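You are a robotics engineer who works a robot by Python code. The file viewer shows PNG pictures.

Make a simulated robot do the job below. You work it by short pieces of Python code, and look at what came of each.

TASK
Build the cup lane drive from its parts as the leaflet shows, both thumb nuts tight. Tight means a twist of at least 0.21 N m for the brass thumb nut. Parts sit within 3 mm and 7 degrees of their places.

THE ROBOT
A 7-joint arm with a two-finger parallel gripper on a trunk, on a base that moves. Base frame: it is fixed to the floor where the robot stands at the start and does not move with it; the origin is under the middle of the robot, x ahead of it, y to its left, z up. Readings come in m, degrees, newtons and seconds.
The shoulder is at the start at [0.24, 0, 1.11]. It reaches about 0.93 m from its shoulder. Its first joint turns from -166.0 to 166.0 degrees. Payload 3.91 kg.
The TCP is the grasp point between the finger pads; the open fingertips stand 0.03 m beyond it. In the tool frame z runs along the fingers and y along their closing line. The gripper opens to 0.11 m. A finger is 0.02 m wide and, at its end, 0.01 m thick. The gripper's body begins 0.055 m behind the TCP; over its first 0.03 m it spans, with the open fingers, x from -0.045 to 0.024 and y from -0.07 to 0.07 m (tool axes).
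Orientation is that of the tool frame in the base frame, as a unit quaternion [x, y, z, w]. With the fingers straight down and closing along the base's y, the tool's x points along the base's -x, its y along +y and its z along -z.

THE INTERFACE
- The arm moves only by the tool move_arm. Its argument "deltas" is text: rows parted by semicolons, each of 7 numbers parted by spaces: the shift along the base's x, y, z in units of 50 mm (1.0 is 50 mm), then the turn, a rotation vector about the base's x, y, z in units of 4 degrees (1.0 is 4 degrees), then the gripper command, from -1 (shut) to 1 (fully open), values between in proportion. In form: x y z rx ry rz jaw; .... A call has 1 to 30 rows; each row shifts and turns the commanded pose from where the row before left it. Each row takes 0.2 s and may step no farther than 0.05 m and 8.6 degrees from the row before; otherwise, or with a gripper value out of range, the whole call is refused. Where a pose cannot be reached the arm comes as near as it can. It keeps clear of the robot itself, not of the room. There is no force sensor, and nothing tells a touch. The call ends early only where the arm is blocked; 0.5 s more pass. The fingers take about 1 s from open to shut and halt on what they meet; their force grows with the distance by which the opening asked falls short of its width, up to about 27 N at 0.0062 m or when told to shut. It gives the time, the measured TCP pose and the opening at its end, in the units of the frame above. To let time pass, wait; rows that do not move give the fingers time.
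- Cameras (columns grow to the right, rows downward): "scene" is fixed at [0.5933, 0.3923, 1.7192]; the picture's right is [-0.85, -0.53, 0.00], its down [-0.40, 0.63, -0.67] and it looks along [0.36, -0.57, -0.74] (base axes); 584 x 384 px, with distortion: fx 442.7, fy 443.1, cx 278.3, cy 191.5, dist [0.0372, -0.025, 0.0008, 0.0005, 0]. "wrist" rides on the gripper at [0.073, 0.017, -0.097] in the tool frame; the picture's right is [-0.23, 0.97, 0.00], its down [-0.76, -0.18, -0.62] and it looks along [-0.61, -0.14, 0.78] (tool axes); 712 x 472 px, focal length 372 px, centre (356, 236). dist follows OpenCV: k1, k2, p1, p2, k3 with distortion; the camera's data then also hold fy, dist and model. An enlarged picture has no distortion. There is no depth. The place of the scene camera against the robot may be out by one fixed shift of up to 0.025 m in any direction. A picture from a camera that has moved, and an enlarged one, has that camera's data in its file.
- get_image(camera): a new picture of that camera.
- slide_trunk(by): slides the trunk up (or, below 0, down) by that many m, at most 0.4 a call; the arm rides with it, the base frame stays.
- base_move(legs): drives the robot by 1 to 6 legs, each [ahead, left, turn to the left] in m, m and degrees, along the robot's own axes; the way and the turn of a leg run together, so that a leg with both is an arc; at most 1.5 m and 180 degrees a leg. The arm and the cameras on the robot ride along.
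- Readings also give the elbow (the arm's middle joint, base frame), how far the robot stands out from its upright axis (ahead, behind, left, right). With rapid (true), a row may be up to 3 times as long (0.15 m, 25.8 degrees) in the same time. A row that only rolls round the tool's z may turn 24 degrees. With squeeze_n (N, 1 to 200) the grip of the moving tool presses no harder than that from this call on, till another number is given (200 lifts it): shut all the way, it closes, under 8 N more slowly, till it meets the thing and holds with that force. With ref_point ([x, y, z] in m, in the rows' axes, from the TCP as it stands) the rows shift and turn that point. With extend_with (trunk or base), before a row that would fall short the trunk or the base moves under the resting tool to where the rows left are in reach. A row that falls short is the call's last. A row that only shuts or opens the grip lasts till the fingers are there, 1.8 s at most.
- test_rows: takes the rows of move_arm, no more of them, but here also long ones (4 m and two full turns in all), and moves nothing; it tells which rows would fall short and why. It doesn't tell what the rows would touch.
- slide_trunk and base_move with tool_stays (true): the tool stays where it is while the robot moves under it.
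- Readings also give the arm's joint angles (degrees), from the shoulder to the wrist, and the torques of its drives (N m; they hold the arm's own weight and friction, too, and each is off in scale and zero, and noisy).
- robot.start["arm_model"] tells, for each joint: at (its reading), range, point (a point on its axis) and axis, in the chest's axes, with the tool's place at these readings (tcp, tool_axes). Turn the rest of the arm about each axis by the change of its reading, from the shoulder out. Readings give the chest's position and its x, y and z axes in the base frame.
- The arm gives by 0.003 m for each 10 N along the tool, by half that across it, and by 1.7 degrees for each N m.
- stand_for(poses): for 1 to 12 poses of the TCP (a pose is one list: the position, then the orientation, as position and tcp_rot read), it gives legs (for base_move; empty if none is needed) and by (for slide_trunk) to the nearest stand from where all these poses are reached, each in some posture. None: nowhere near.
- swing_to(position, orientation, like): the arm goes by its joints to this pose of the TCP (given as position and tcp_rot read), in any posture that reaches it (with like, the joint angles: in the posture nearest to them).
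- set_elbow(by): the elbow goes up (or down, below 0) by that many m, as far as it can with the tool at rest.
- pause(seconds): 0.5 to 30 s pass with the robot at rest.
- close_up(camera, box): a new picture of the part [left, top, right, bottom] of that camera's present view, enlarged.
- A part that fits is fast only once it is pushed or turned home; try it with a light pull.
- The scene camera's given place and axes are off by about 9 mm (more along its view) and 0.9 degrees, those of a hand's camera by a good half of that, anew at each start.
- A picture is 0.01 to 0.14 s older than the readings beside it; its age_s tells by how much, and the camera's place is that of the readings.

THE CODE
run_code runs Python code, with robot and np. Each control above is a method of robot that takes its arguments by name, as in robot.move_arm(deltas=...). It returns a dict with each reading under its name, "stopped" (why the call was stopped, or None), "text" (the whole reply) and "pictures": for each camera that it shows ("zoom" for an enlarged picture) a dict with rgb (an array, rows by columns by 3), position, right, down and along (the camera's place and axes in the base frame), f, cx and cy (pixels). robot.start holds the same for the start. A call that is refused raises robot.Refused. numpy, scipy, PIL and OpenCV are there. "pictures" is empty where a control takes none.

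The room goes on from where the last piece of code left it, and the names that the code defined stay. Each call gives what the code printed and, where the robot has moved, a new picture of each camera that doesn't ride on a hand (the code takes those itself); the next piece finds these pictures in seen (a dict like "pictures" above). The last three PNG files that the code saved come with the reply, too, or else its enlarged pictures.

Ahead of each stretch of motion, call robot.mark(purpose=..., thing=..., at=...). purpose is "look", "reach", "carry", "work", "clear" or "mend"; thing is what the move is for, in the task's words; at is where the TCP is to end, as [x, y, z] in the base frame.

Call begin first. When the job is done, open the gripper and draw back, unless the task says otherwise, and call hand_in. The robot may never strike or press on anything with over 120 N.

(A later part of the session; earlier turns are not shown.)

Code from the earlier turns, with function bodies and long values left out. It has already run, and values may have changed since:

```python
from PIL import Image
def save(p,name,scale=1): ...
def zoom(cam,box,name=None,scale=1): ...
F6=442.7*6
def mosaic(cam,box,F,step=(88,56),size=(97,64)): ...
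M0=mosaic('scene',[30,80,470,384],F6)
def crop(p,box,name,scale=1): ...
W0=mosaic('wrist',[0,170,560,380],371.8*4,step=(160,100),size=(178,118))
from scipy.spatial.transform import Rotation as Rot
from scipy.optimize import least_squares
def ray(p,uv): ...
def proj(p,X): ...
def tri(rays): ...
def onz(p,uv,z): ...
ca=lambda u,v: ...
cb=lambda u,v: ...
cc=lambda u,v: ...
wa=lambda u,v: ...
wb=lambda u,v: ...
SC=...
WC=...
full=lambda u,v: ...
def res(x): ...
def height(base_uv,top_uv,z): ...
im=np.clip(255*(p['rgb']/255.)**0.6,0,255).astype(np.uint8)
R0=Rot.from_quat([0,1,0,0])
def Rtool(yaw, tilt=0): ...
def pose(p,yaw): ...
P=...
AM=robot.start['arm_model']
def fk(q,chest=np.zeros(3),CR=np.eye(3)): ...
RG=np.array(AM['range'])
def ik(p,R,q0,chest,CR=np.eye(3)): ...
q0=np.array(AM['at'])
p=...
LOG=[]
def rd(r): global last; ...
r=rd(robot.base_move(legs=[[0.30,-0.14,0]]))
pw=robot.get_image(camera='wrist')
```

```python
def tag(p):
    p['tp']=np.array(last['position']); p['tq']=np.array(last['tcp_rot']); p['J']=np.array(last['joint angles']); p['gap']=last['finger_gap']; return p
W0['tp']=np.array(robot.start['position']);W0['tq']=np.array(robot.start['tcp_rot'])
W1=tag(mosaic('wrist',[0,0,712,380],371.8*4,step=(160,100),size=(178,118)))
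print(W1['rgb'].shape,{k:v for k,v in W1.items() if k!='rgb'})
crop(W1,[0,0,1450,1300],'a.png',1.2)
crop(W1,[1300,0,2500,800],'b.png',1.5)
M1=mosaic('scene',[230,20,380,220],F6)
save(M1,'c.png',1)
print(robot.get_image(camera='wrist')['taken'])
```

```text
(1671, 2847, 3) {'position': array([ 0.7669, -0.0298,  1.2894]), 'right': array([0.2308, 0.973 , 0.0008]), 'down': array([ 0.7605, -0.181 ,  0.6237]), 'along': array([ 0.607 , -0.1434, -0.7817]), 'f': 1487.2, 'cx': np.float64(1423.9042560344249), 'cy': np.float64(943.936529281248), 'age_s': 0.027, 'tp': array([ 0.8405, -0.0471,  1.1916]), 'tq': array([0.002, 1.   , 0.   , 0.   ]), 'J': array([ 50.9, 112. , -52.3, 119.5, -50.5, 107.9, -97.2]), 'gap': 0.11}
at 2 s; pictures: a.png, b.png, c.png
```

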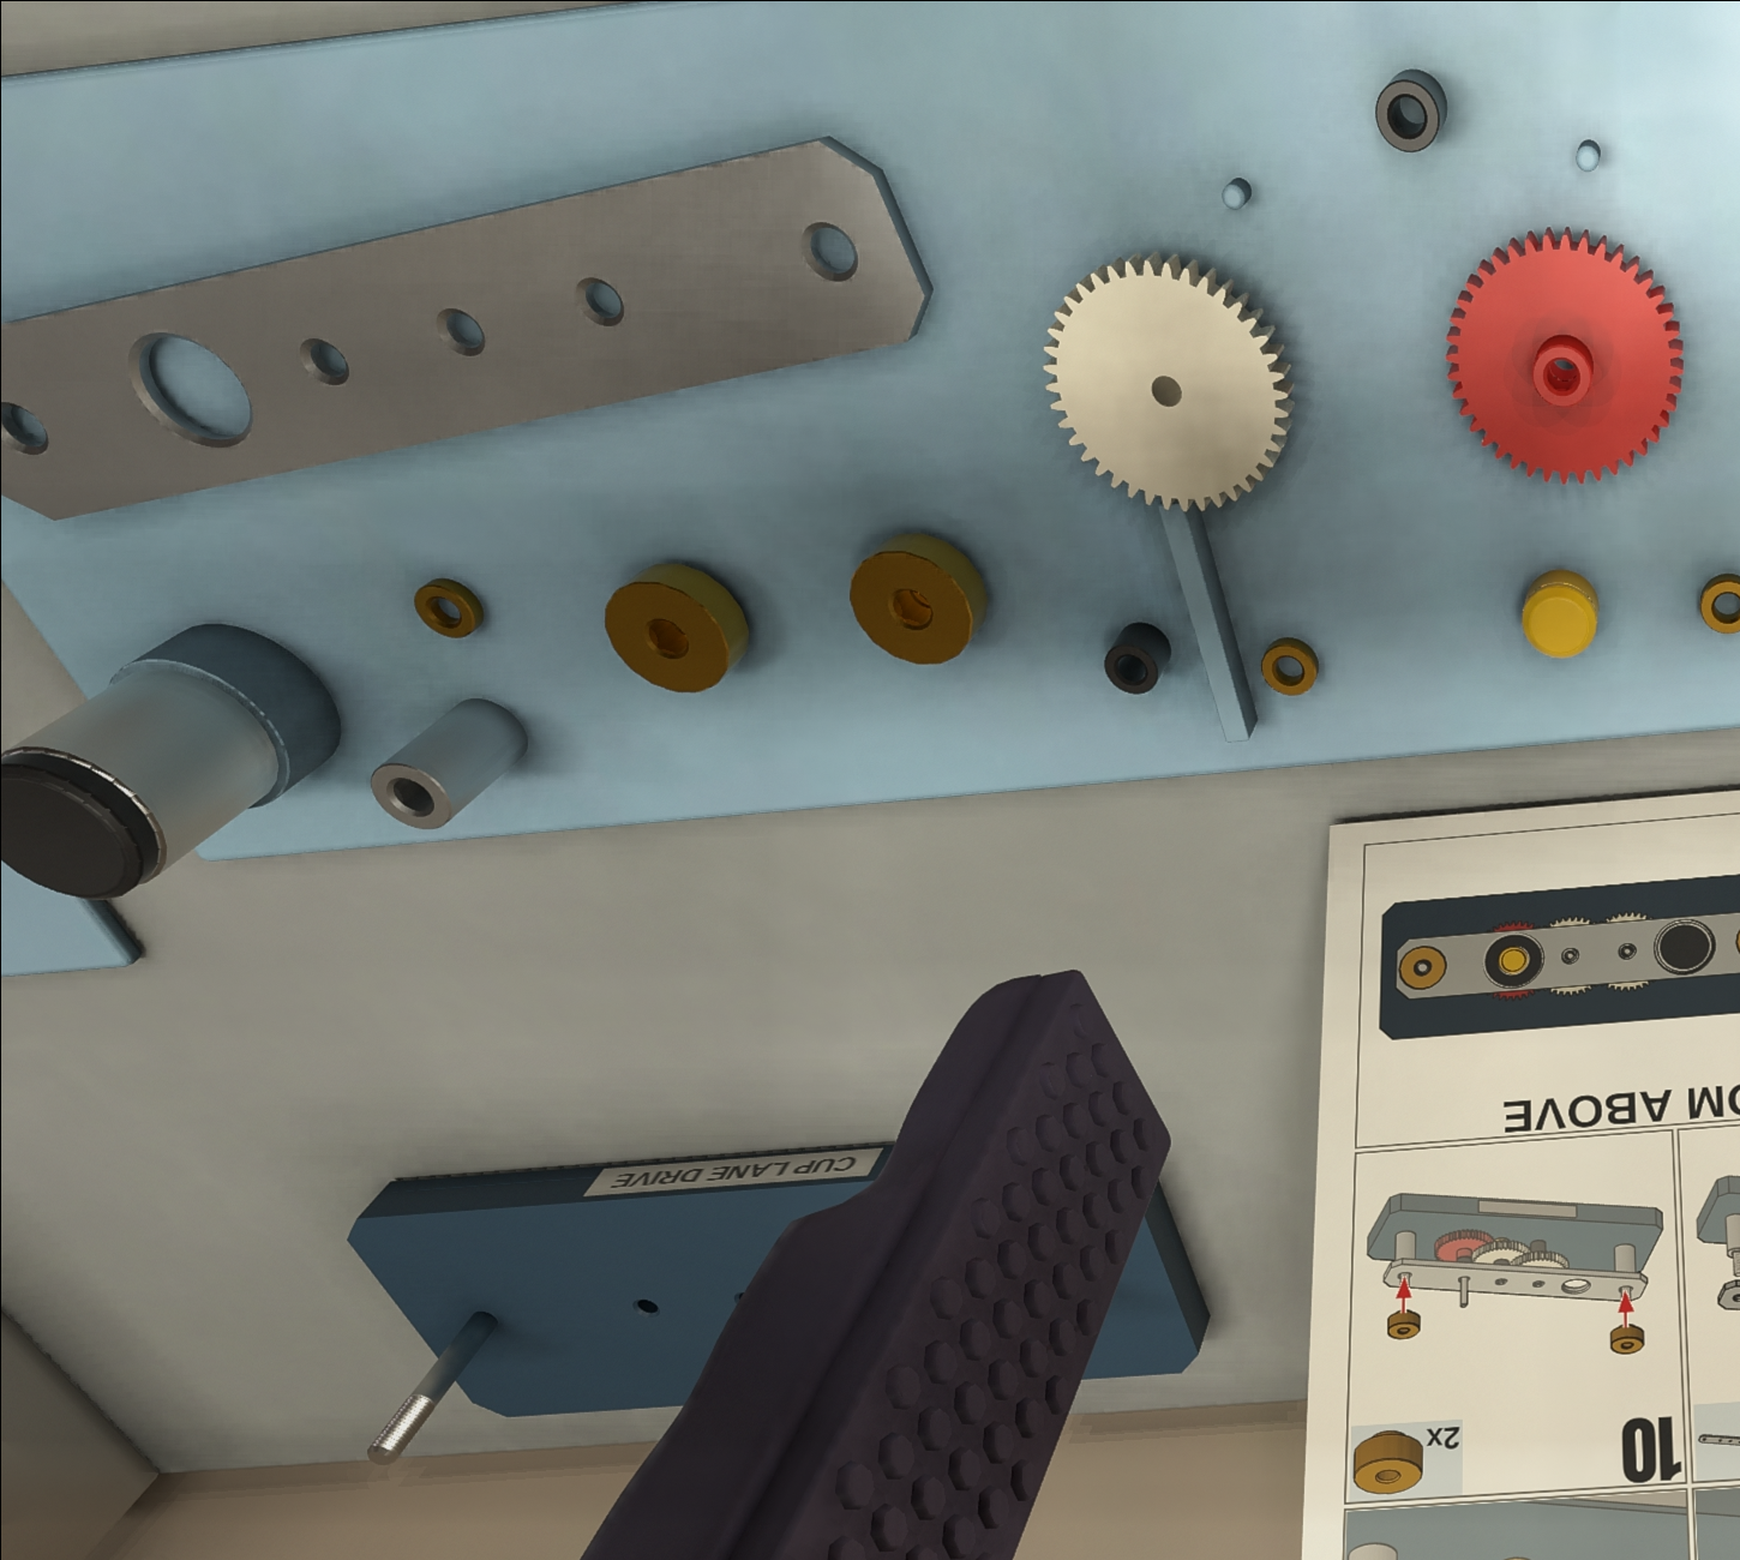

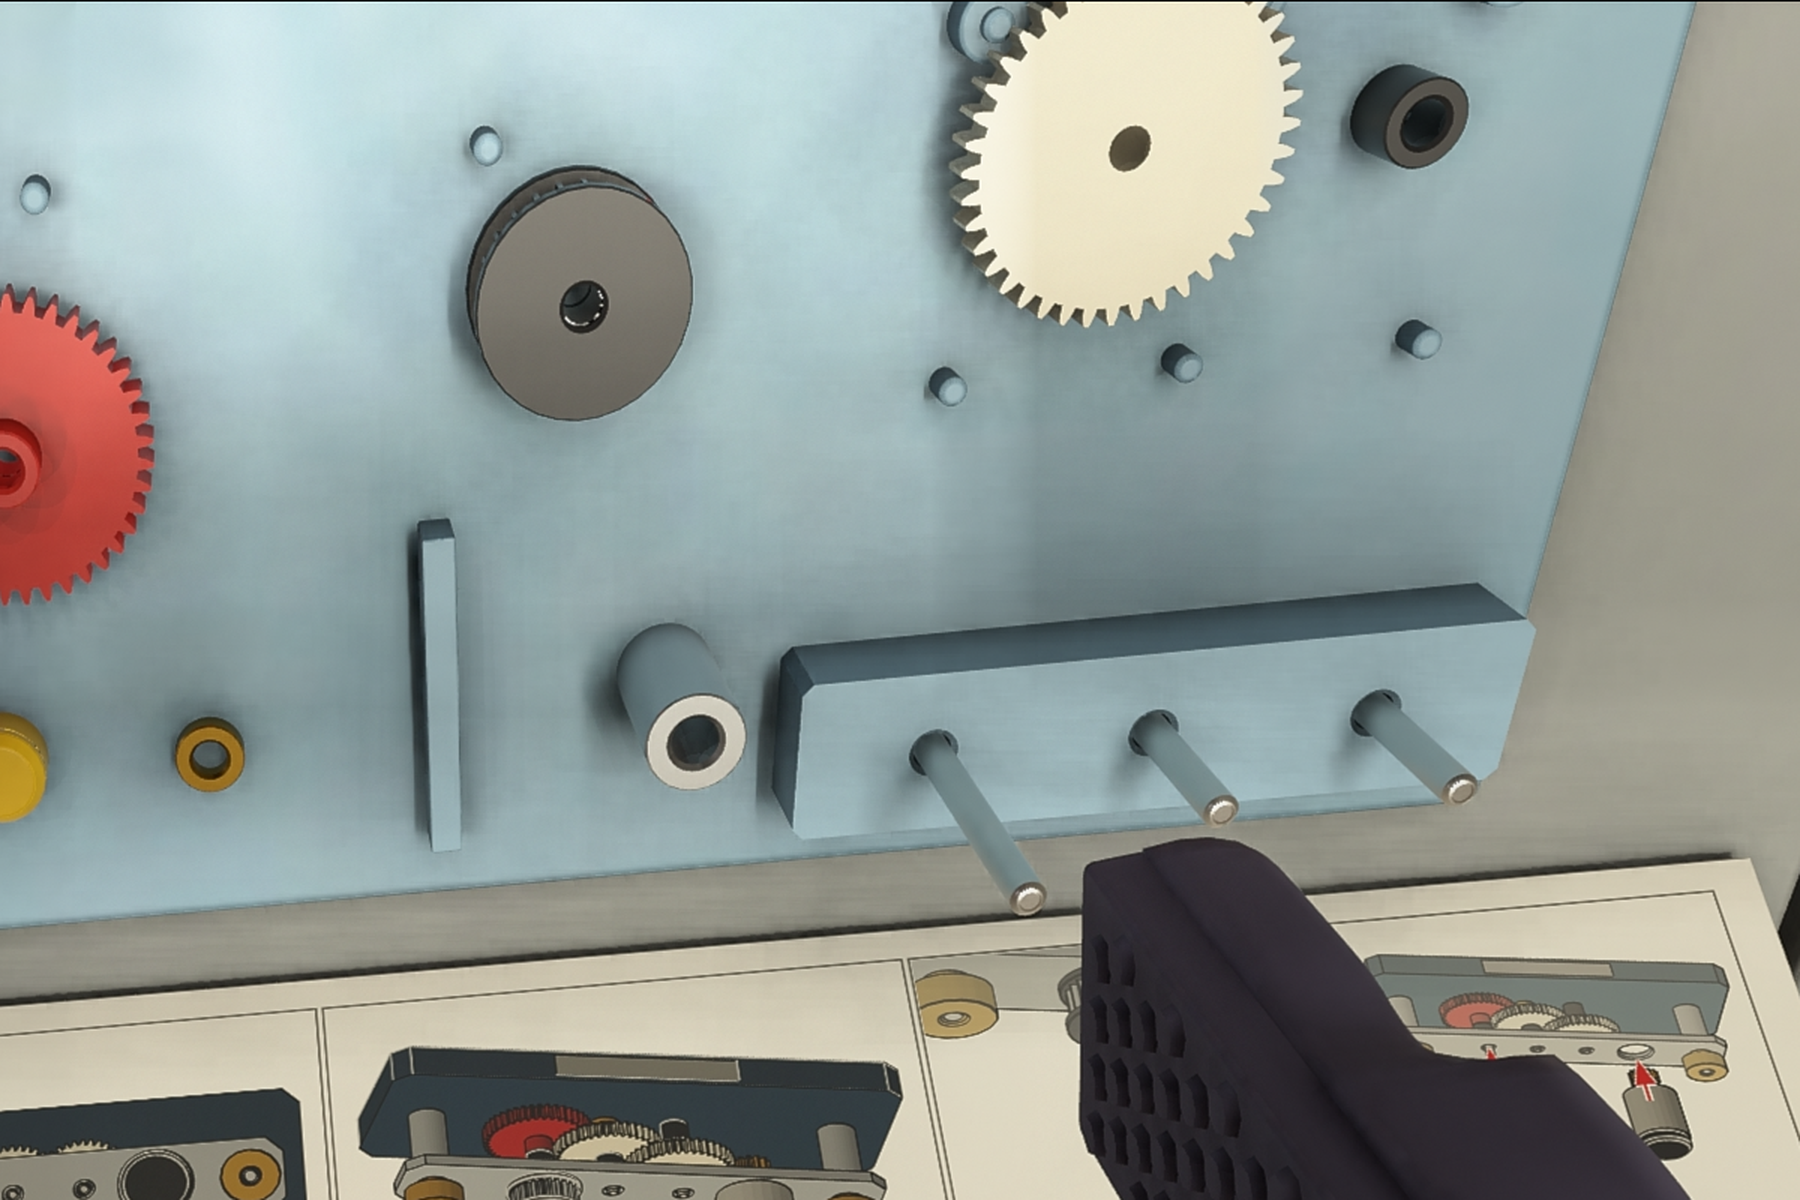

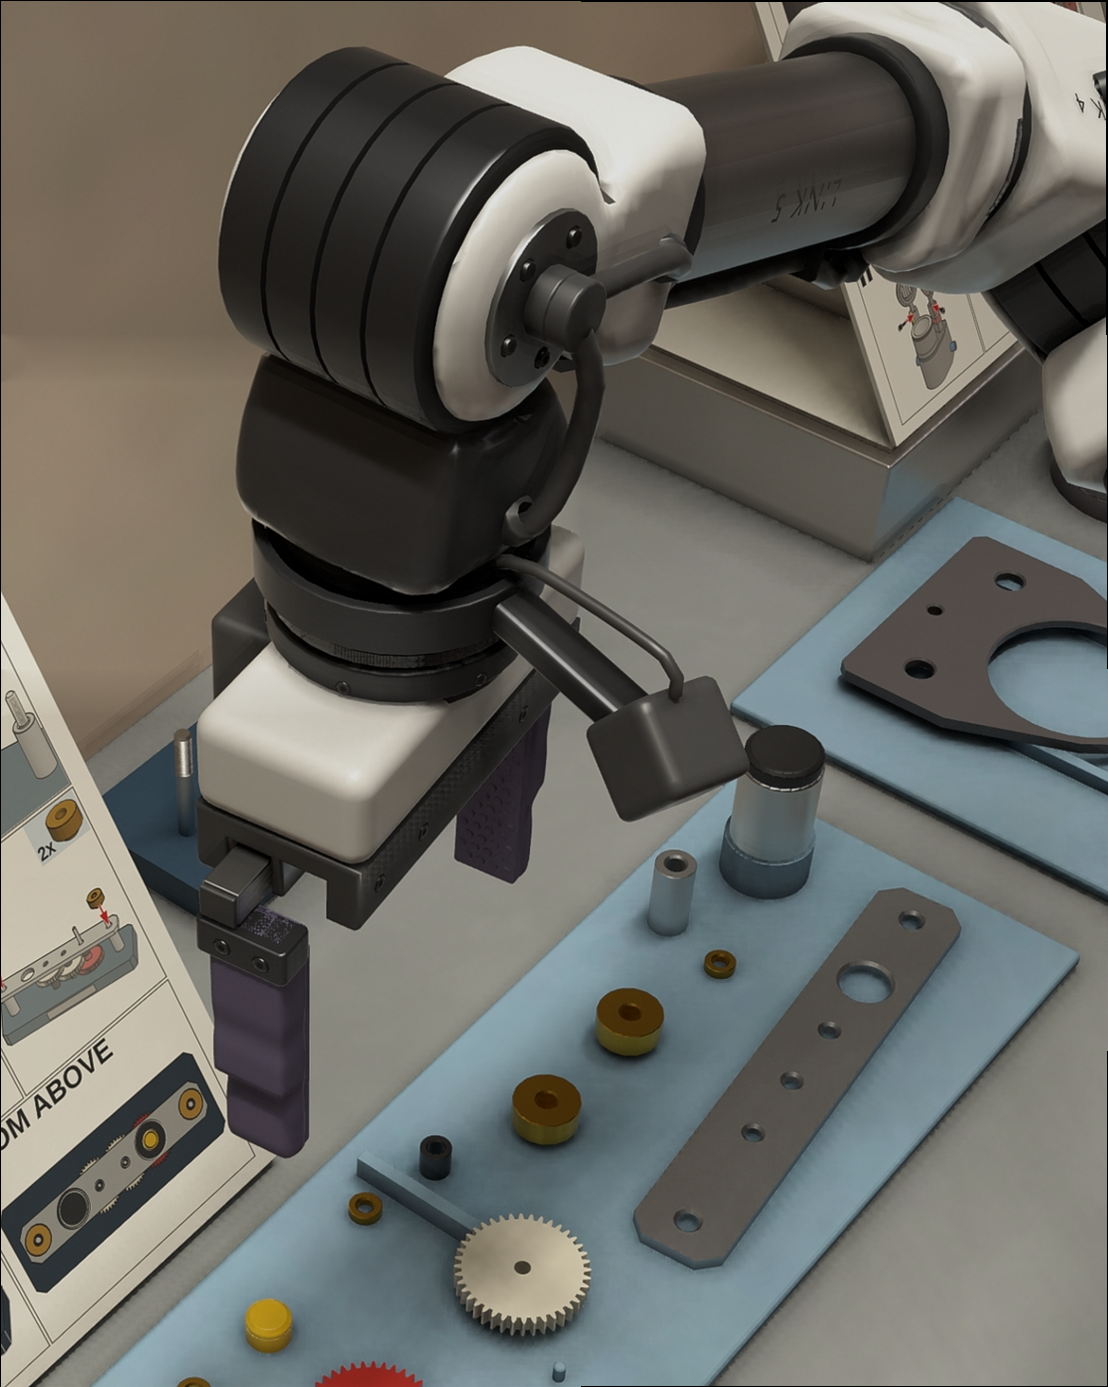

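```python
w1a=lambda u,v:(u/1.2,v/1.2); w1b=lambda u,v:(1300+u/1.5,v/1.5)
W1C=dict(whiteA=w1b(1130,148),black1=w1b(1426,122),pulley=w1b(584,306),sleeve1=w1b(696,741),red=w1a(1562,374),whiteB=w1a(1166,391),black2=w1a(1407,116),black3=w1a(1132,666),cap=w1a(1559,624),washer1=w1b(210,759),washer2=w1a(1289,670),
 pl_e1=w1a(23,428),pl_big=w1a(190,389),pl_h1=w1a(325,361),pl_h2=w1a(461,331),pl_h3=w1a(599,301),pl_e2=w1a(829,251),nut1=w1a(911,608),nut2=w1a(666,636),washer3=w1a(444,612),sleeve2=w1a(411,795),
 rack3=w1b(933,753),rack2=w1b(1154,732),rack1=w1b(1375,713),sh3=w1b(1029,900),sh2=w1b(1221,811),sh1=w1b(1461,790),peg2=w1b(1425,342),peg3=w1b(486,148),peg4=w1b(34,198),peg5=w1a(1234,197),h3=w1a(646,1305),studR=w1a(379,1455))
# nominal mount
Rt=Rot.from_quat(robot.start['tcp_rot']).as_matrix()
def cam_axes(p): return np.array([p['right'],p['down'],p['along']]).T
def orth(A): u,s,vt=np.linalg.svd(A); return u@vt
for p in (W0,W1):
    Rt=Rot.from_quat(p['tq']).as_matrix(); print(Rt.T@(p['position']-p['tp']),'\n',Rt.T@cam_axes(p))
MOUNT_T=np.array([0.0735,0.0169,-0.0979])
a=-MOUNT_T.copy()
MOUNT_R=orth(sum(Rot.from_quat(p['tq']).as_matrix().T@cam_axes(p) for p in (W0,W1))/2)
print(MOUNT_R)
VIEWS={'S':dict(p=M0,kind='scene',obs=dict(SC)),'W0':dict(p=W0,kind='wrist',obs=dict(WC),sig=(0.002,0.15)),'W1':dict(p=W1,kind='wrist',obs=dict(W1C))}
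for k in ['studL_b','studR_b','motor']: VIEWS['S']['obs'].pop(k)
VIEWS['W0']['obs'].pop('motor')
CAL=dict(he=np.zeros(6),sc=np.zeros(6)); PTS={}
def corrected(p,kind,he=None,sc=None,d=None):
    he=CAL['he'] if he is None else he; sc=CAL['sc'] if sc is None else sc
    A=orth(cam_axes(p)); o=np.array(p['position'],float)
    if kind=='scene':
        A=Rot.from_rotvec(sc[3:]).as_matrix()@A; o=o+sc[:3]
    else:
        Rt=A@MOUNT_R.T; t=o-Rt@MOUNT_T
        if d is not None: Rt=Rot.from_rotvec(d[3:]).as_matrix()@Rt; t=t+d[:3]
        A=Rt@Rot.from_rotvec(he[3:]).as_matrix()@MOUNT_R; o=t+Rt@(MOUNT_T+he[:3])
    q=dict(p); q.update(position=o,right=A[:,0],down=A[:,1],along=A[:,2])
    if kind!='scene': q['Rt']=Rt;q['t']=t
    return q
def BA(extra=None,verbose=True):
    names=sorted({k for v in VIEWS.values() for k in v['obs'] if sum(k in u['obs'] for u in VIEWS.values())>=2})
    wv=[k for k,v in VIEWS.items() if v['kind']=='wrist']
    X0=[PTS[n] if n in PTS else tri([ray(v['p'],v['obs'][n]) for v in VIEWS.values() if n in v['obs']])[0] for n in names]
    x0=np.r_[CAL['he'],CAL['sc'],np.concatenate([VIEWS[k].get('d',np.zeros(6)) for k in wv]),np.ravel(X0)]
    idx={n:i for i,n in enumerate(names)}
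    ob={k:([idx[n] for n in v['obs'] if n in idx],np.array([v['obs'][n] for n in v['obs'] if n in idx])) for k,v in VIEWS.items()}
    def f(x,det=False):
        he=x[:6];sc=x[6:12];D=x[12:12+6*len(wv)].reshape(-1,6);X=x[12+6*len(wv):].reshape(-1,3)
        r=[he[:3]/0.004,he[3:]/np.radians(0.4),sc[:3]/0.015,sc[3:]/np.radians(0.7)]; dd={}
        for k,v in VIEWS.items():
            d=None
            if v['kind']=='wrist':
                d=D[wv.index(k)]; s=v.get('sig',(0.0005,0.08)); r+= [d[:3]/s[0],d[3:]/np.radians(s[1])]
            if len(ob[k][0])==0: continue
            q=corrected(v['p'],v['kind'],he,sc,d)
            e=proj(q,X[ob[k][0]])-ob[k][1]; dd[k]=e; r.append(e.ravel()/v.get('px',0.7))
        if extra: r.append(extra(he,{n:X[i] for n,i in idx.items()}))
        return dd if det else np.concatenate(r)
    s=least_squares(f,x0,x_scale=1e-3,loss='soft_l1',f_scale=2.0); x=s.x
    CAL['he']=x[:6];CAL['sc']=x[6:12]
    for i,k in enumerate(wv): VIEWS[k]['d']=x[12+6*i:18+6*i]
    X=x[12+6*len(wv):].reshape(-1,3)
    for n,i in idx.items(): PTS[n]=X[i]
    sd=np.sqrt(np.diag(np.linalg.inv(s.jac.T@s.jac)))
    fm=lambda v:np.r_[v[:3]*1000,np.degrees(v[3:])].round(2)
    if verbose:
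        print('he',fm(x[:6]),'+-',fm(sd[:6]));print('sc',fm(x[6:12]),'+-',fm(sd[6:12]))
        dd=f(x,True)
        for k in dd:
            e=np.linalg.norm(dd[k],axis=1); print(k,'rms',round(np.sqrt((e**2).mean()),2),'worst',names[ob[k][0][e.argmax()]],e.max().round(2),fm(VIEWS[k]['d']) if 'd' in VIEWS[k] else '')
def flat(he,X):
    pl=[X[k][2] for k in X if k.startswith('pl_')]; w=[X[k][2] for k in X if k.startswith('washer')]; b=[X[k][2] for k in X if k.startswith('black')]; pg=[X[k][2] for k in ('peg2','peg3','peg4','peg5')]
    return np.concatenate([(np.array(g)-np.mean(g))/0.0002 for g in (pl,w,b,pg,[X['whiteA'][2],X['whiteB'][2]],[X['sleeve1'][2],X['sleeve2'][2]])])
BA(flat)
for k,v in PTS.items(): print(k,v)
```

```text
[ 0.0739  0.0158 -0.098 ] 
 [[-0.2242 -0.761  -0.6087]
 [ 0.9745 -0.176  -0.139 ]
 [-0.0013 -0.6244  0.7811]]
[ 0.0737  0.017  -0.0978] 
 [[-0.2269 -0.7612 -0.6076]
 [ 0.9739 -0.178  -0.141 ]
 [-0.0008 -0.6237  0.7817]]
[[-0.2256 -0.7611 -0.6081]
 [ 0.9742 -0.1769 -0.14  ]
 [-0.0011 -0.624   0.7814]]
he [ 0.68  0.11 -0.87  0.31  0.05  0.15] +- [3.91 3.87 3.93 0.12 0.22 0.27]
sc [  9.84  -1.43 -13.03   0.37   0.03  -0.49] +- [4.89 4.83 4.93 0.13 0.23 0.27]
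S rms 0.54 worst pl_e1 1.34 
W0 rms 0.52 worst red 0.99 [-0.98 -1.25 -0.2   0.03 -0.06 -0.03]
W1 rms 0.42 worst pl_e1 1.25 [ 0.05  0.08  0.03 -0.02  0.02  0.  ]
black1 [0.8713 0.1472 0.881 ]
black2 [ 0.8141 -0.1057  0.8808]
black3 [ 0.9102 -0.2105  0.881 ]
cap [ 0.9242 -0.1065  0.8801]
h3 [ 1.0768 -0.4584  0.8773]
nut1 [ 0.8829 -0.2526  0.8861]
nut2 [ 0.8754 -0.3123  0.887 ]
peg1 [0.8537 0.1612 0.8776]
peg2 [0.9078 0.1533 0.8749]
peg3 [0.8411 0.001  0.875 ]
peg4 [ 0.8309 -0.0731  0.875 ]
peg5 [ 0.8205 -0.1474  0.875 ]
pl_big [ 0.8025 -0.3924  0.8729]
pl_e1 [ 0.8008 -0.4367  0.8729]
pl_e2 [ 0.8103 -0.2369  0.8729]
pl_h1 [ 0.8044 -0.3586  0.873 ]
pl_h2 [ 0.806  -0.3248  0.8729]
pl_h3 [ 0.8076 -0.2912  0.8729]
pulley [0.8658 0.0124 0.8851]
rack1 [0.9677 0.1453 0.8873]
rack2 [0.9619 0.1056 0.8878]
rack3 [0.9565 0.0659 0.8876]
red [ 0.8684 -0.0891  0.8841]
sh1 [0.9674 0.1452 0.923 ]
sh2 [0.9619 0.1055 0.923 ]
sh3 [0.9566 0.0659 0.9492]
sleeve1 [0.937  0.021  0.9037]
sleeve2 [ 0.8923 -0.3845  0.9037]
studR [ 1.0672 -0.5086  0.9386]
washer1 [ 0.9328 -0.067   0.8716]
washer2 [ 0.9233 -0.177   0.8716]
washer3 [ 0.8614 -0.3724  0.8716]
whiteA [0.8633 0.1002 0.8845]
whiteB [ 0.8515 -0.1742  0.8844]
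at 2 s; pictures: none, as the robot has not moved
```

```python
from PIL import ImageDraw
def toolcam(p,he=None):
    he=CAL['he'] if he is None else he
    A=Rot.from_rotvec(he[3:]).as_matrix()@MOUNT_R
    q=dict(p); q.update(position=MOUNT_T+he[:3],right=A[:,0],down=A[:,1],along=A[:,2]); return q
def show(p,name,lines=(),pts=(),scale=2,gamma=1,box=None,grid=0):
    rgb=p['rgb']
    l,t=0,0
    if box is not None:
        l,t,r_,b=[int(v) for v in box]; l=max(l,0);t=max(t,0); rgb=rgb[t:b,l:r_]
    if gamma!=1: rgb=(255*(rgb/255.)**gamma).astype(np.uint8)
    im=Image.fromarray(rgb); im=im.resize((int(im.width*scale),int(im.height*scale)),Image.BICUBIC); d=ImageDraw.Draw(im)
    T=lambda uv:(np.asarray(uv,float)-[l,t]+0.5)*scale-0.5
    cols=['lime','red','cyan','magenta','yellow','orange']
    for i,L_ in enumerate(lines):
        c=cols[i%6]
        if isinstance(L_,tuple): L_,c=L_
        d.line([tuple(v) for v in T(L_)],fill=c,width=1)
    for i,v in enumerate(pts):
        u=T(v); d.line([(u[0]-6,u[1]),(u[0]+6,u[1])],fill=cols[i%6]); d.line([(u[0],u[1]-6),(u[0],u[1]+6)],fill=cols[i%6])
    if name: im.save(name)
    return im
def fingers(q,gap,w=0.01,tip=0.03):
    return [proj(q,[[w,s*gap/2,-0.04],[w,s*gap/2,tip],[-w,s*gap/2,tip],[-w,s*gap/2,-0.04]]) for s in(-1,1)]
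FA=zoom('wrist',[130,190,300,370]); FB=zoom('wrist',[470,130,680,320])
for p,n in((FA,'a.png'),(FB,'b.png')):
    print(p['rgb'].shape,p['f'],p['cx'],p['cy']); show(p,n,fingers(toolcam(p),0.11),scale=2,gamma=0.6)
```

```text
(472, 712, 3) 975.0 725.7 120.6
(472, 712, 3) 923.7 -172.4 263.3
at 2 s; pictures: a.png, b.png
```

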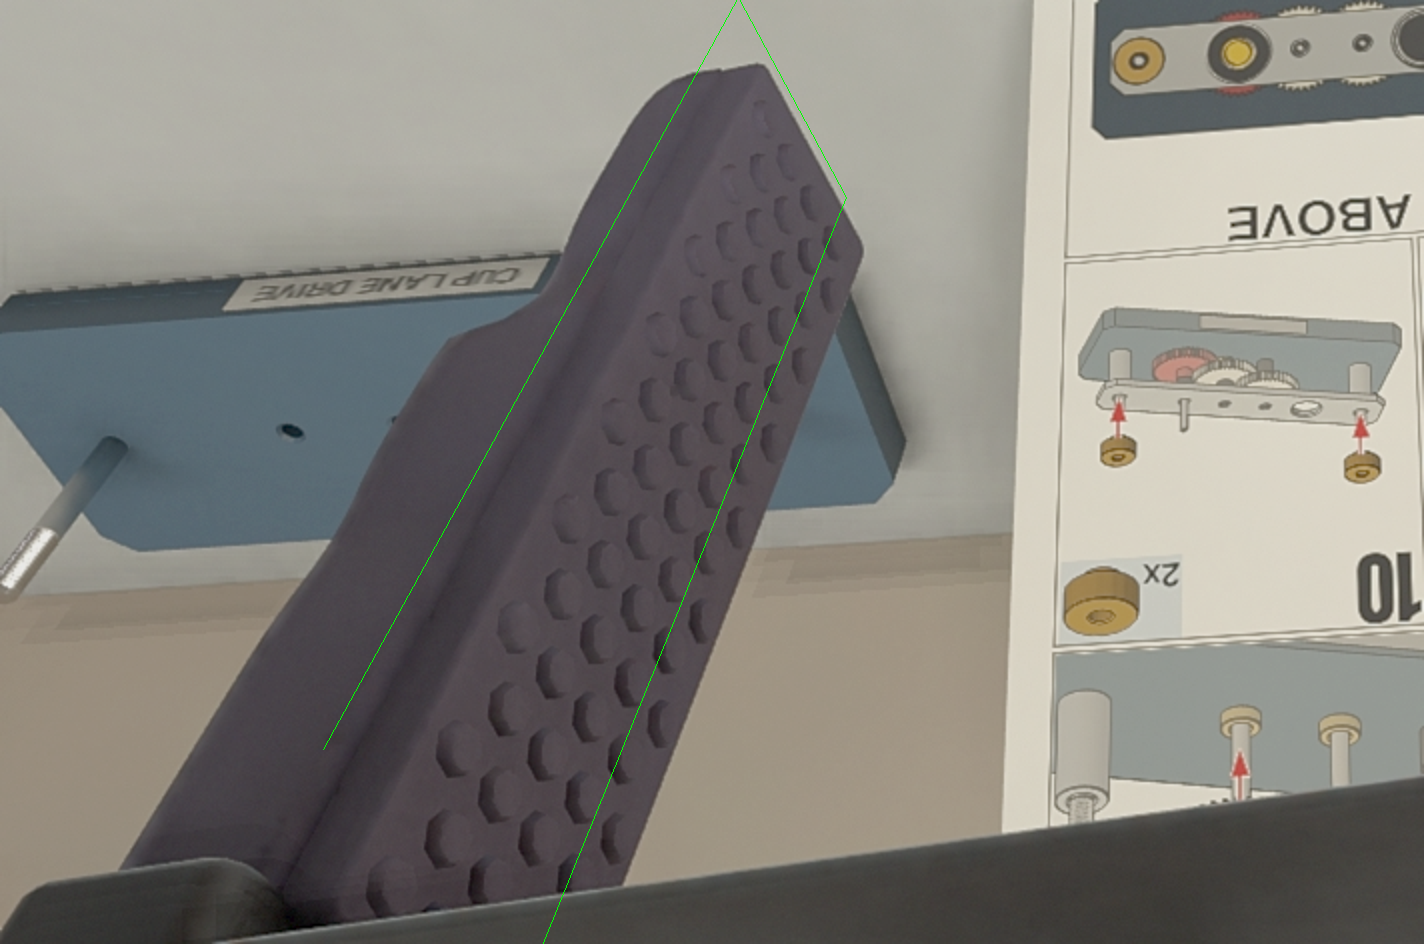

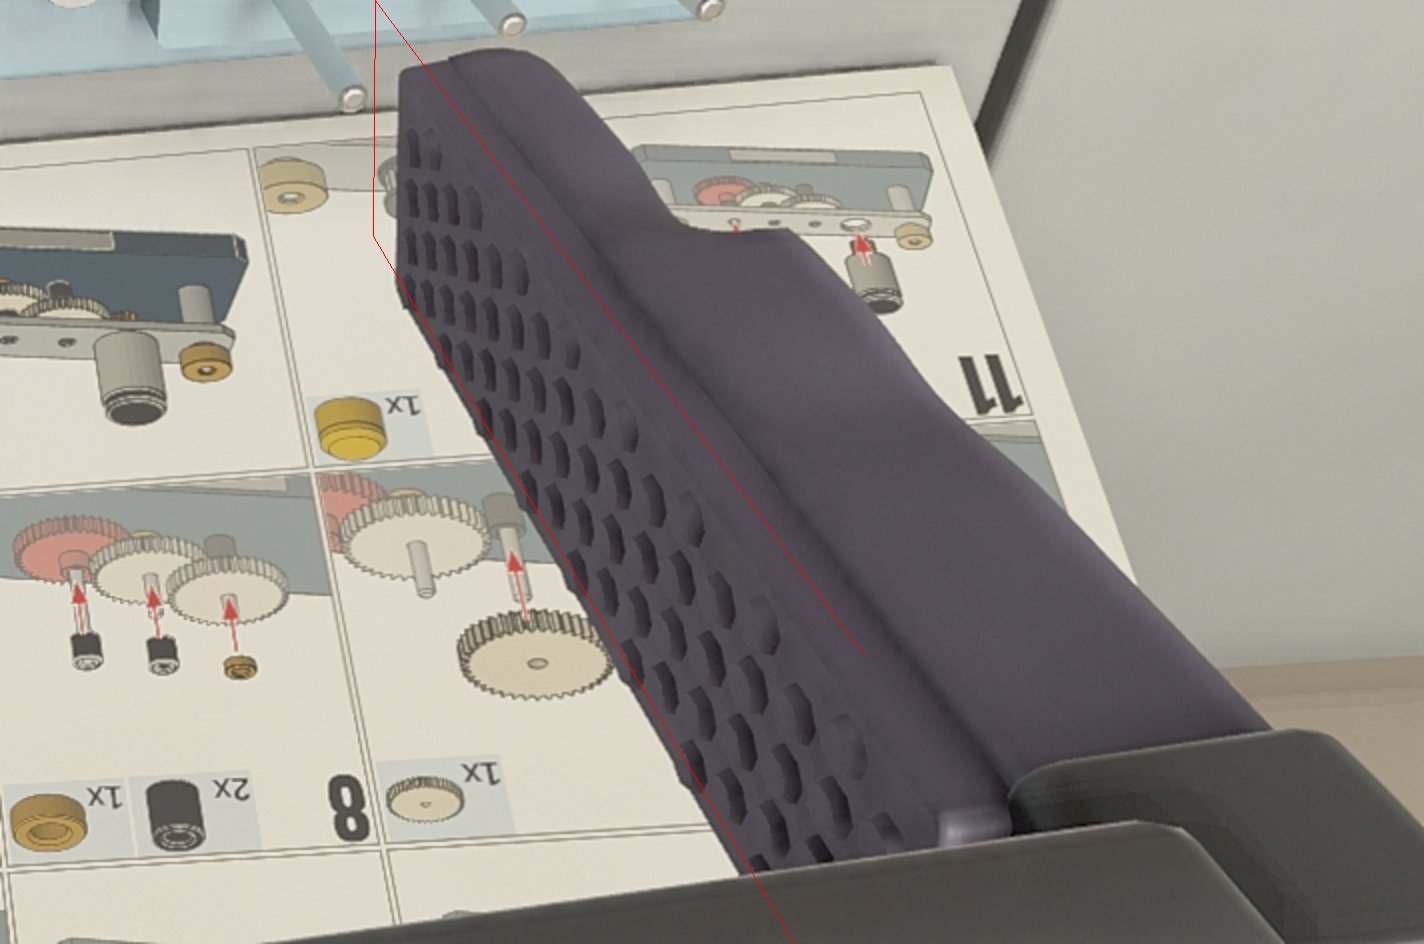

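```python
U=lambda u,v:np.array([(u+0.5)/2-0.5,(v+0.5)/2-0.5])
FC=[(FA,-1,1,U(762,60)),(FA,-1,-1,U(865,248)),(FB,1,1,U(401,68)),(FB,1,-1,U(396,286))]
FL=[(FA,-1,-1,U(622,885)),(FB,1,-1,U(746,875))]
def fres(he,w,g=0.11):
    r=[]
    for p,sy,sx,uv in FC: r+=list(proj(toolcam(p,he),[sx*w,sy*g/2,0.03])-uv)
    for p,sy,sx,uv in FL:
        a,b=proj(toolcam(p,he),[[sx*w,sy*g/2,0.03],[sx*w,sy*g/2,-0.03]]); d=(b-a)/np.linalg.norm(b-a); r.append(d[0]*(uv-a)[1]-d[1]*(uv-a)[0])
    return np.array(r)
s=least_squares(lambda x:fres(np.r_[x[:3],CAL['he'][3:]],x[3]),[0,0,0,0.01],x_scale=1e-3); print(s.x*1000,s.fun)
s=least_squares(lambda x:fres(x[:6],x[6]),[0,0,0,0,0,0,0.01],x_scale=1e-3); print(s.x[:3]*1000,np.degrees(s.x[3:6]),s.x[6],s.fun)
FW=s.x[6]
def extra(he,X): return np.r_[flat(he,X),fres(he,FW)/2.0]
BA(extra)
for k,v in PTS.items(): print(k,v)
```

```text
[ 4.3335 -0.8906  2.1405  9.492 ] [ 0.6832 -0.1924 -0.1305 -0.514   0.1832 -0.1465  0.6577  0.7346 -0.605  -0.5319]
[ 4.4316 -1.0832  2.1693] [0.2075 0.0069 0.1501] 0.009482539052852667 [ 0.3419  0.1967 -0.4572 -0.2551 -0.223  -0.3272  0.2487  0.3562  0.0712 -0.0087]
he [ 4.29 -0.84  2.09  0.28  0.07  0.21] +- [0.38 0.41 0.48 0.1  0.19 0.15]
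sc [  6.72  -2.33 -15.72   0.39   0.05  -0.54] +- [2.87 3.15 3.17 0.12 0.21 0.17]
S rms 0.54 worst pl_e1 1.36 
W0 rms 0.52 worst red 0.99 [-0.92 -1.   -0.07  0.02 -0.07 -0.02]
W1 rms 0.42 worst pl_e1 1.26 [ 0.05  0.06  0.02 -0.03  0.02  0.  ]
black1 [0.8677 0.1463 0.878 ]
black2 [ 0.8103 -0.1066  0.8778]
black3 [ 0.9063 -0.2114  0.878 ]
cap [ 0.9203 -0.1074  0.8771]
h3 [ 1.0728 -0.4596  0.874 ]
nut1 [ 0.8789 -0.2536  0.883 ]
nut2 [ 0.8714 -0.3132  0.884 ]
peg1 [0.8501 0.1603 0.8746]
peg2 [0.9042 0.1523 0.8719]
peg3 [0.8374 0.0001 0.872 ]
peg4 [ 0.8271 -0.074   0.872 ]
peg5 [ 0.8166 -0.1483  0.872 ]
pl_big [ 0.7984 -0.3932  0.8699]
pl_e1 [ 0.7966 -0.4374  0.8699]
pl_e2 [ 0.8064 -0.2377  0.8699]
pl_h1 [ 0.8004 -0.3594  0.8699]
pl_h2 [ 0.802  -0.3256  0.8699]
pl_h3 [ 0.8036 -0.2921  0.8699]
pulley [0.8621 0.0115 0.8821]
rack1 [0.9642 0.1443 0.8843]
rack2 [0.9583 0.1047 0.8848]
rack3 [0.9529 0.0649 0.8846]
red [ 0.8646 -0.09    0.8811]
sh1 [0.9639 0.1442 0.92  ]
sh2 [0.9583 0.1045 0.92  ]
sh3 [0.953  0.0649 0.9461]
sleeve1 [0.9333 0.0201 0.9007]
sleeve2 [ 0.8882 -0.3853  0.9007]
studR [ 1.0631 -0.5098  0.9353]
washer1 [ 0.929  -0.0679  0.8686]
washer2 [ 0.9194 -0.178   0.8686]
washer3 [ 0.8574 -0.3733  0.8686]
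whiteA [0.8597 0.0993 0.8815]
whiteB [ 0.8476 -0.1751  0.8814]
at 2 s; pictures: none, as the robot has not moved
```

```python
from scipy import ndimage as ndi
def V(k):
    v=VIEWS[k]; return corrected(v['p'],v['kind'],d=v.get('d'))
def circ(C,r,a=None,Rm=None):
    a=np.linspace(0,2*np.pi,73) if a is None else a
    P=np.c_[r*np.cos(a),r*np.sin(a),0*a]
    if Rm is not None: P=P@Rm.T
    return np.asarray(C)+P
def smooth(p,s=1.0):
    key='_sm%g'%s
    if key not in p: p[key]=np.log(ndi.gaussian_filter(p['rgb'].astype(np.float32),(s,s,0))+20)
    return p[key]
def samp(im,uv):
    return np.stack([ndi.map_coordinates(im[...,c],[uv[...,1],uv[...,0]],order=1,mode='nearest') for c in range(3)],-1)
def edges(q,P0,P1,rng,pol=0):
    # P0 points, P1 slightly outward points (3D); search +-rng px along the image normal
    im=smooth(q); u=proj(q,P0); n=proj(q,P1)-u
    tg=np.gradient(u,axis=0); nn=np.c_[tg[:,1],-tg[:,0]]; nn/=np.linalg.norm(nn,axis=1)[:,None]; nn*=np.sign((nn*n).sum(1))[:,None]
    s=np.arange(-rng,rng+0.01,0.25); pr=samp(im,u[:,None]+nn[:,None]*s[None,:,None])
    g=pr[:,4:]-pr[:,:-4]; s=s[2:-2]
    m=np.linalg.norm(g,axis=2)
    if pol: m=m*(np.sign(g.sum(2))==pol)
    i=m.argmax(1); w=m.max(1); ok=(i>0)&(i<len(s)-1)&(w>0.015)
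    H,W=im.shape[:2]; ok&=(u[:,0]>3)&(u[:,1]>3)&(u[:,0]<W-3)&(u[:,1]<H-3)
    ii=np.clip(i,1,len(s)-2); k=np.arange(len(i)); a,b,c=m[k,ii-1],m[k,ii],m[k,ii+1]
    off=0.25*0.5*(a-c)/np.where(np.abs(a-2*b+c)>1e-9,a-2*b+c,-1)
    return u+nn*(s[ii]+np.clip(off,-0.25,0.25))[:,None],nn,ok
def fitc(q,C,r,arc=(0,360),rng=(6,3,2),free='xyr',pol=0,n=60,Rm=None):
    C=np.array(C,float); x=np.r_[C,r]; ids=['xyzr'.index(c) for c in free]
    arcs=arc if isinstance(arc,list) else [arc]
    al=[np.radians(np.linspace(a0,a1,max(6,int(n*abs(a1-a0)/360)))) for a0,a1 in arcs]; a=np.concatenate(al)
    for R_ in rng:
        es=[edges(q,circ(x[:3],x[3],b,Rm),circ(x[:3],x[3]*1.01,b,Rm),R_,pol) for b in al]
        e,nn,ok=[np.concatenate(z) for z in zip(*es)]
        def f(v):
            y=x.copy(); y[ids]=v; return ((proj(q,circ(y[:3],y[3],a,Rm))-e)*nn).sum(1)[ok]
        s=least_squares(f,x[ids],x_scale=1e-4,loss='cauchy',f_scale=0.6); x[ids]=s.x
    return x[:3],x[3],float(np.median(np.abs(s.fun))),int(ok.sum())
def near_arc(q,C,half=70):
    d=q['position']-C; a=np.degrees(np.arctan2(d[1],d[0])); return (a-half,a+half)
qS=V('S'); q1=V('W1')
for k in ('S','W1','W0'): smooth(VIEWS[k]['p'])
qS=V('S'); q1=V('W1')
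guess=dict(black1=(0.0065,0.864),black2=(0.0065,0.864),black3=(0.0065,0.864),washer1=(0.0065,0.864),washer2=(0.0065,0.864),washer3=(0.0065,0.864),sleeve1=(0.009,0.864),sleeve2=(0.009,0.864),nut1=(0.0142,0.871),nut2=(0.0142,0.871),pulley=(0.018,0.864),red=(0.0065,0.873),cap=(0.0085,0.864))
LN=[]
for k,(r,zb) in guess.items():
    C,rr,e,n=fitc(q1,PTS[k],r); C2,r2,e2,n2=fitc(qS,PTS[k],r)
    Cb,_,eb,_=fitc(qS,[C2[0],C2[1],zb],r2,arc=near_arc(qS,C2),free='z',rng=(7,3))
    print(k,C,round(rr*2000,2),round(e,2),'|',C2,round(r2*2000,2),round(e2,2),'bottom',Cb[2].round(4),round(eb,2))
    LN+=[(proj(qS,circ(C2,r2)),'lime'),(proj(qS,circ(Cb,r2)),'red')]
show(qS,'a.png',LN,scale=2,box=[1130,1100,1800,1680])
show(qS,'b.png',LN,scale=2,box=[1340,450,2000,1130])
```

```text
black1 [0.8679 0.1465 0.878 ] 12.44 0.2 | [0.8682 0.1461 0.878 ] 12.43 0.21 bottom 0.8637 0.17
black2 [ 0.8104 -0.107   0.8778] 12.56 0.28 | [ 0.8103 -0.1067  0.8778] 12.43 0.2 bottom 0.8644 0.12
black3 [ 0.9066 -0.2118  0.878 ] 12.79 0.16 | [ 0.9065 -0.2116  0.878 ] 12.73 0.17 bottom 0.8652 0.12
washer1 [ 0.9291 -0.068   0.8686] 13.06 0.33 | [ 0.9289 -0.068   0.8686] 13.21 0.18 bottom 0.8645 0.12
washer2 [ 0.9192 -0.178   0.8686] 13.34 0.22 | [ 0.9191 -0.178   0.8686] 13.21 0.18 bottom 0.8647 0.24
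washer3 [ 0.8571 -0.3729  0.8686] 13.39 0.19 | [ 0.8569 -0.3724  0.8686] 13.32 0.2 bottom 0.8651 0.13
sleeve1 [0.9335 0.02   0.9007] 17.21 0.12 | [0.9338 0.0197 0.9007] 17.56 0.23 bottom 0.8637 0.15
sleeve2 [ 0.8883 -0.3855  0.9007] 17.95 0.15 | [ 0.8881 -0.385   0.9007] 18.01 0.12 bottom 0.8653 0.13
nut1 [ 0.8789 -0.2535  0.883 ] 27.44 0.23 | [ 0.8787 -0.2528  0.883 ] 27.37 0.17 bottom 0.8713 0.22
nut2 [ 0.8716 -0.3132  0.884 ] 27.35 0.22 | [ 0.8713 -0.3124  0.884 ] 27.34 0.25 bottom 0.8724 0.22
pulley [0.8624 0.0116 0.8821] 35.49 0.33 | [0.8619 0.0121 0.8821] 36.71 0.29 bottom 0.8676 0.37
red [ 0.8648 -0.0901  0.8811] 12.4 0.25 | [ 0.8647 -0.0897  0.8811] 12.25 0.25 bottom 0.8731 0.2
cap [ 0.9195 -0.1073  0.8771] 17.59 0.22 | [ 0.9198 -0.1065  0.8771] 17.39 0.15 bottom 0.8667 0.14
at 2 s; pictures: a.png, b.png
```

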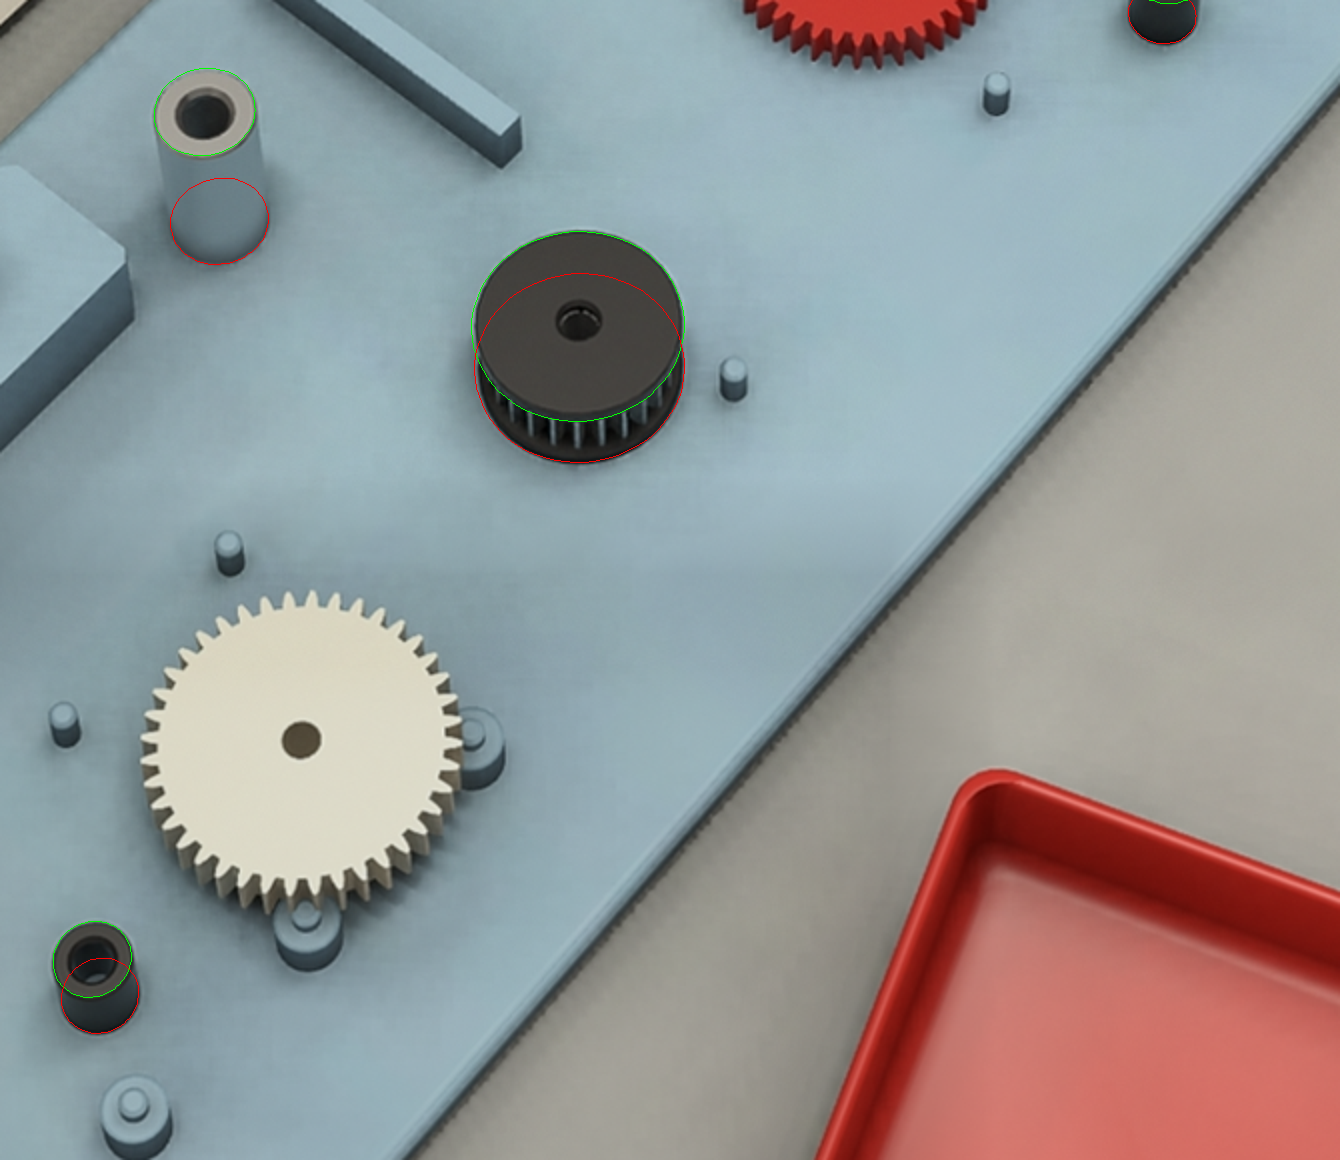

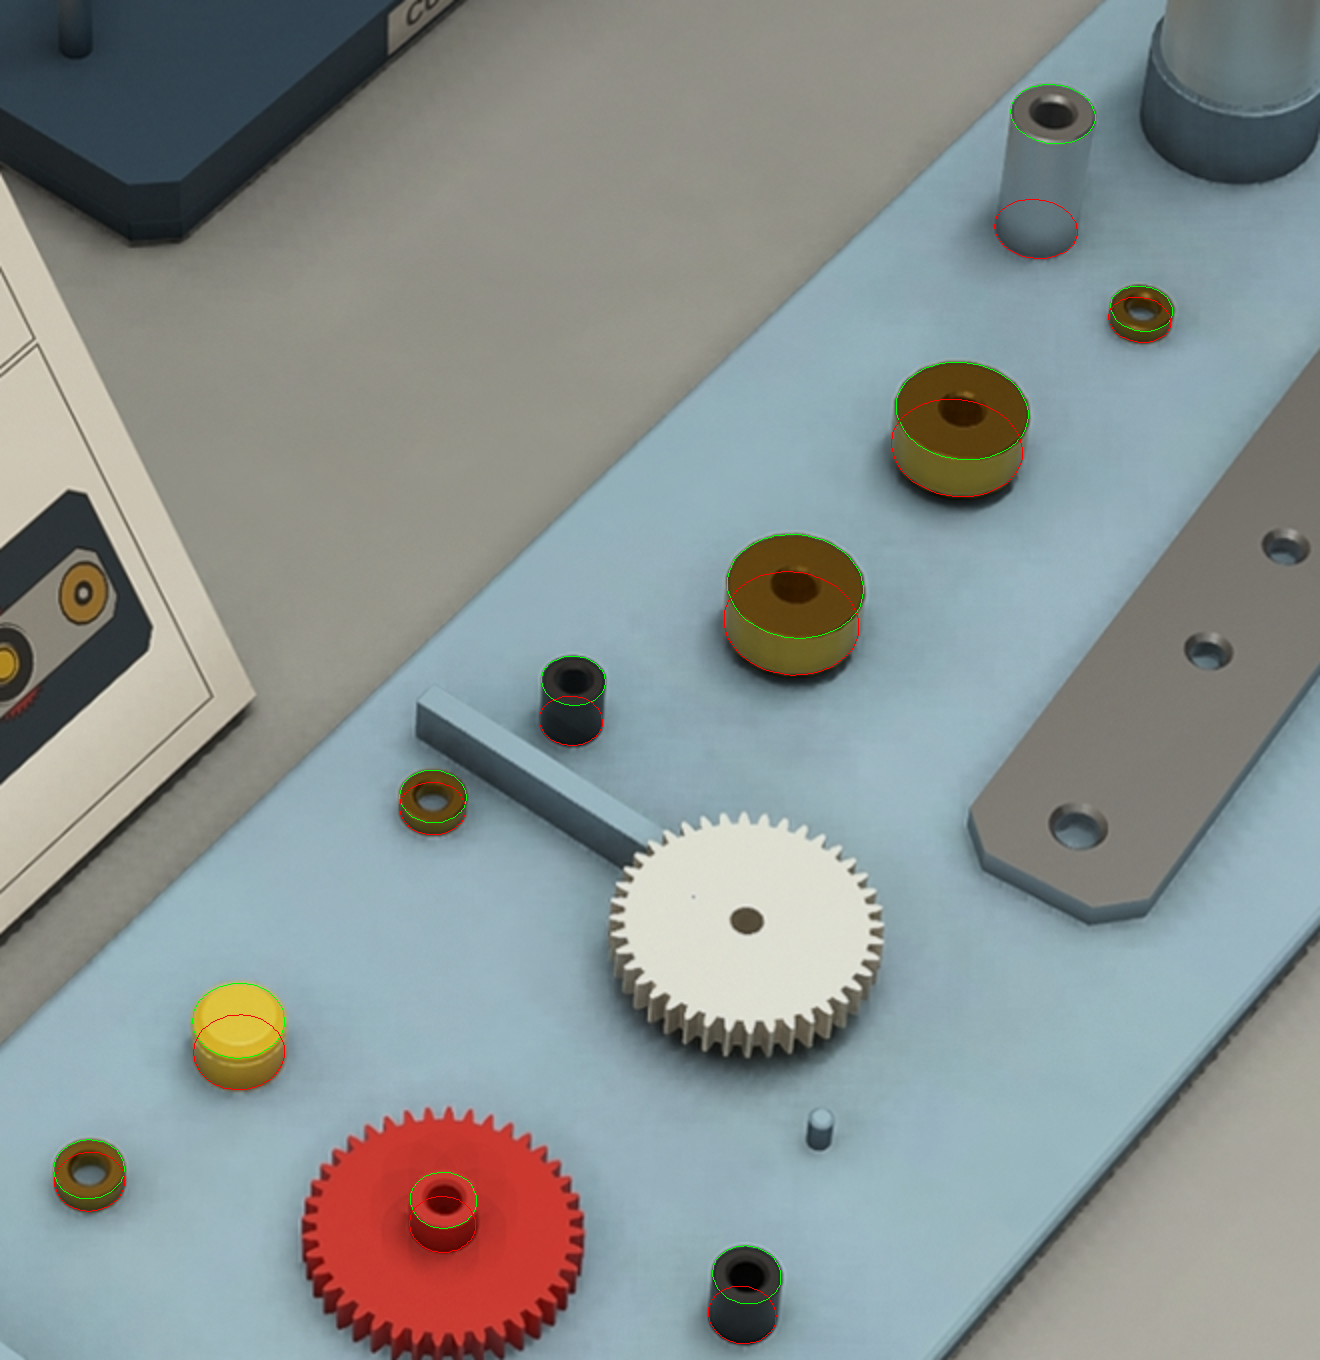

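```python
zb=0.8745
for k in ['h1','h2','h3']:
    C=onz(qS,SC[k],zb); PTS.setdefault(k,C); print(k,C)
for k in ['studL','studR']: print(k,onz(qS,SC[k],0.9353),onz(qS,SC[k+'_b'],zb))
a,b=onz(qS,SC['studL'],0.9353),onz(qS,SC['studR'],0.9353); T_=(a-b)/np.linalg.norm(a-b); N_=np.array([T_[1],-T_[0],0]); print('len',np.linalg.norm(a-b),'yaw',np.degrees(np.arctan2(N_[1],N_[0])),'n',a@N_)
for z in (0.858,0.860,0.862):
    print(z,[round(onz(qS,uv,z)@N_,4) for uv in (cc(50,487),cc(690,5),full(110,605))],[round(onz(q1,uv,z)@N_,4) for uv in (w1a(160,1472),w1a(1305,1400))])
# base plate corners
for nm,uv in dict(FLtop=cc(250,707),FLtop2=cc(290,706),FLbot=cc(250,752),FRtop=cc(792,278),BRtop=cc(557,160)).items():
    print(nm,[ (round(onz(qS,uv,z)@N_,4),round(onz(qS,uv,z)@T_,4)) for z in (0.860,zb)])
show(qS,'a.png',scale=3,box=[1250,100,1800,600],gamma=0.7)
p=zoom('wrist',[20,255,120,320],'b.png',2)
for k in PTS: print(k,round(PTS[k]@N_,4),round(PTS[k]@T_,4))
```

```text
h1 [ 1.0817 -0.3918  0.8745]
h2 [ 1.0774 -0.4257  0.8745]
h3 [ 1.0725 -0.4592  0.8745]
studL [ 1.0915 -0.3124  0.9353] [ 1.0935 -0.3148  0.8745]
studR [ 1.0632 -0.5093  0.9353] [ 1.0653 -0.5138  0.8745]
len 0.19897242674017457 yaw -8.17482518220155 n 1.1248271106434318
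0.858 [np.float64(1.2042), np.float64(1.2011), np.float64(1.2074)] [np.float64(1.2068), np.float64(1.2063)]
0.86 [np.float64(1.2026), np.float64(1.1996), np.float64(1.2058)] [np.float64(1.2047), np.float64(1.2042)]
0.862 [np.float64(1.201), np.float64(1.198), np.float64(1.2043)] [np.float64(1.2026), np.float64(1.2022)]
FLtop [(np.float64(1.0985), np.float64(-0.1423)), (np.float64(1.0889), np.float64(-0.1318))]
FLtop2 [(np.float64(1.0902), np.float64(-0.1497)), (np.float64(1.0807), np.float64(-0.1391))]
FLbot [(np.float64(1.0871), np.float64(-0.1292)), (np.float64(1.0777), np.float64(-0.1189))]
FRtop [(np.float64(1.0917), np.float64(-0.3881)), (np.float64(1.0822), np.float64(-0.3733))]
BRtop [(np.float64(1.1829), np.float64(-0.3873)), (np.float64(1.1718), np.float64(-0.3725))]
black1 0.8381 0.2682
black2 0.8172 0.0097
black3 0.9271 -0.0804
cap 0.9263 0.0245
h3 1.1272 -0.3024
nut1 0.906 -0.126
nut2 0.9071 -0.1861
peg1 0.8187 0.2796
peg2 0.8734 0.2794
peg3 0.8289 0.1192
peg4 0.8292 0.0444
peg5 0.8294 -0.0306
pl_big 0.8462 -0.2756
pl_e1 0.8507 -0.3197
pl_e2 0.832 -0.1207
pl_h1 0.8433 -0.242
pl_h2 0.8401 -0.2083
pl_h3 0.837 -0.1748
pulley 0.8517 0.1339
rack1 0.9338 0.28
rack2 0.9337 0.2399
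rack3 0.9339 0.1997
red 0.8686 0.0338
sh1 0.9336 0.2798
sh2 0.9337 0.2397
sh3 0.9341 0.1997
sleeve1 0.921 0.1526
sleeve2 0.9339 -0.2551
studR 1.1248 -0.3535
washer1 0.9292 0.0648
washer2 0.9353 -0.0454
washer3 0.9017 -0.2476
whiteA 0.8368 0.2206
whiteB 0.8639 -0.0528
h1 1.1264 -0.234
h2 1.1269 -0.2682
at 2 s; pictures: a.png, b.png
```

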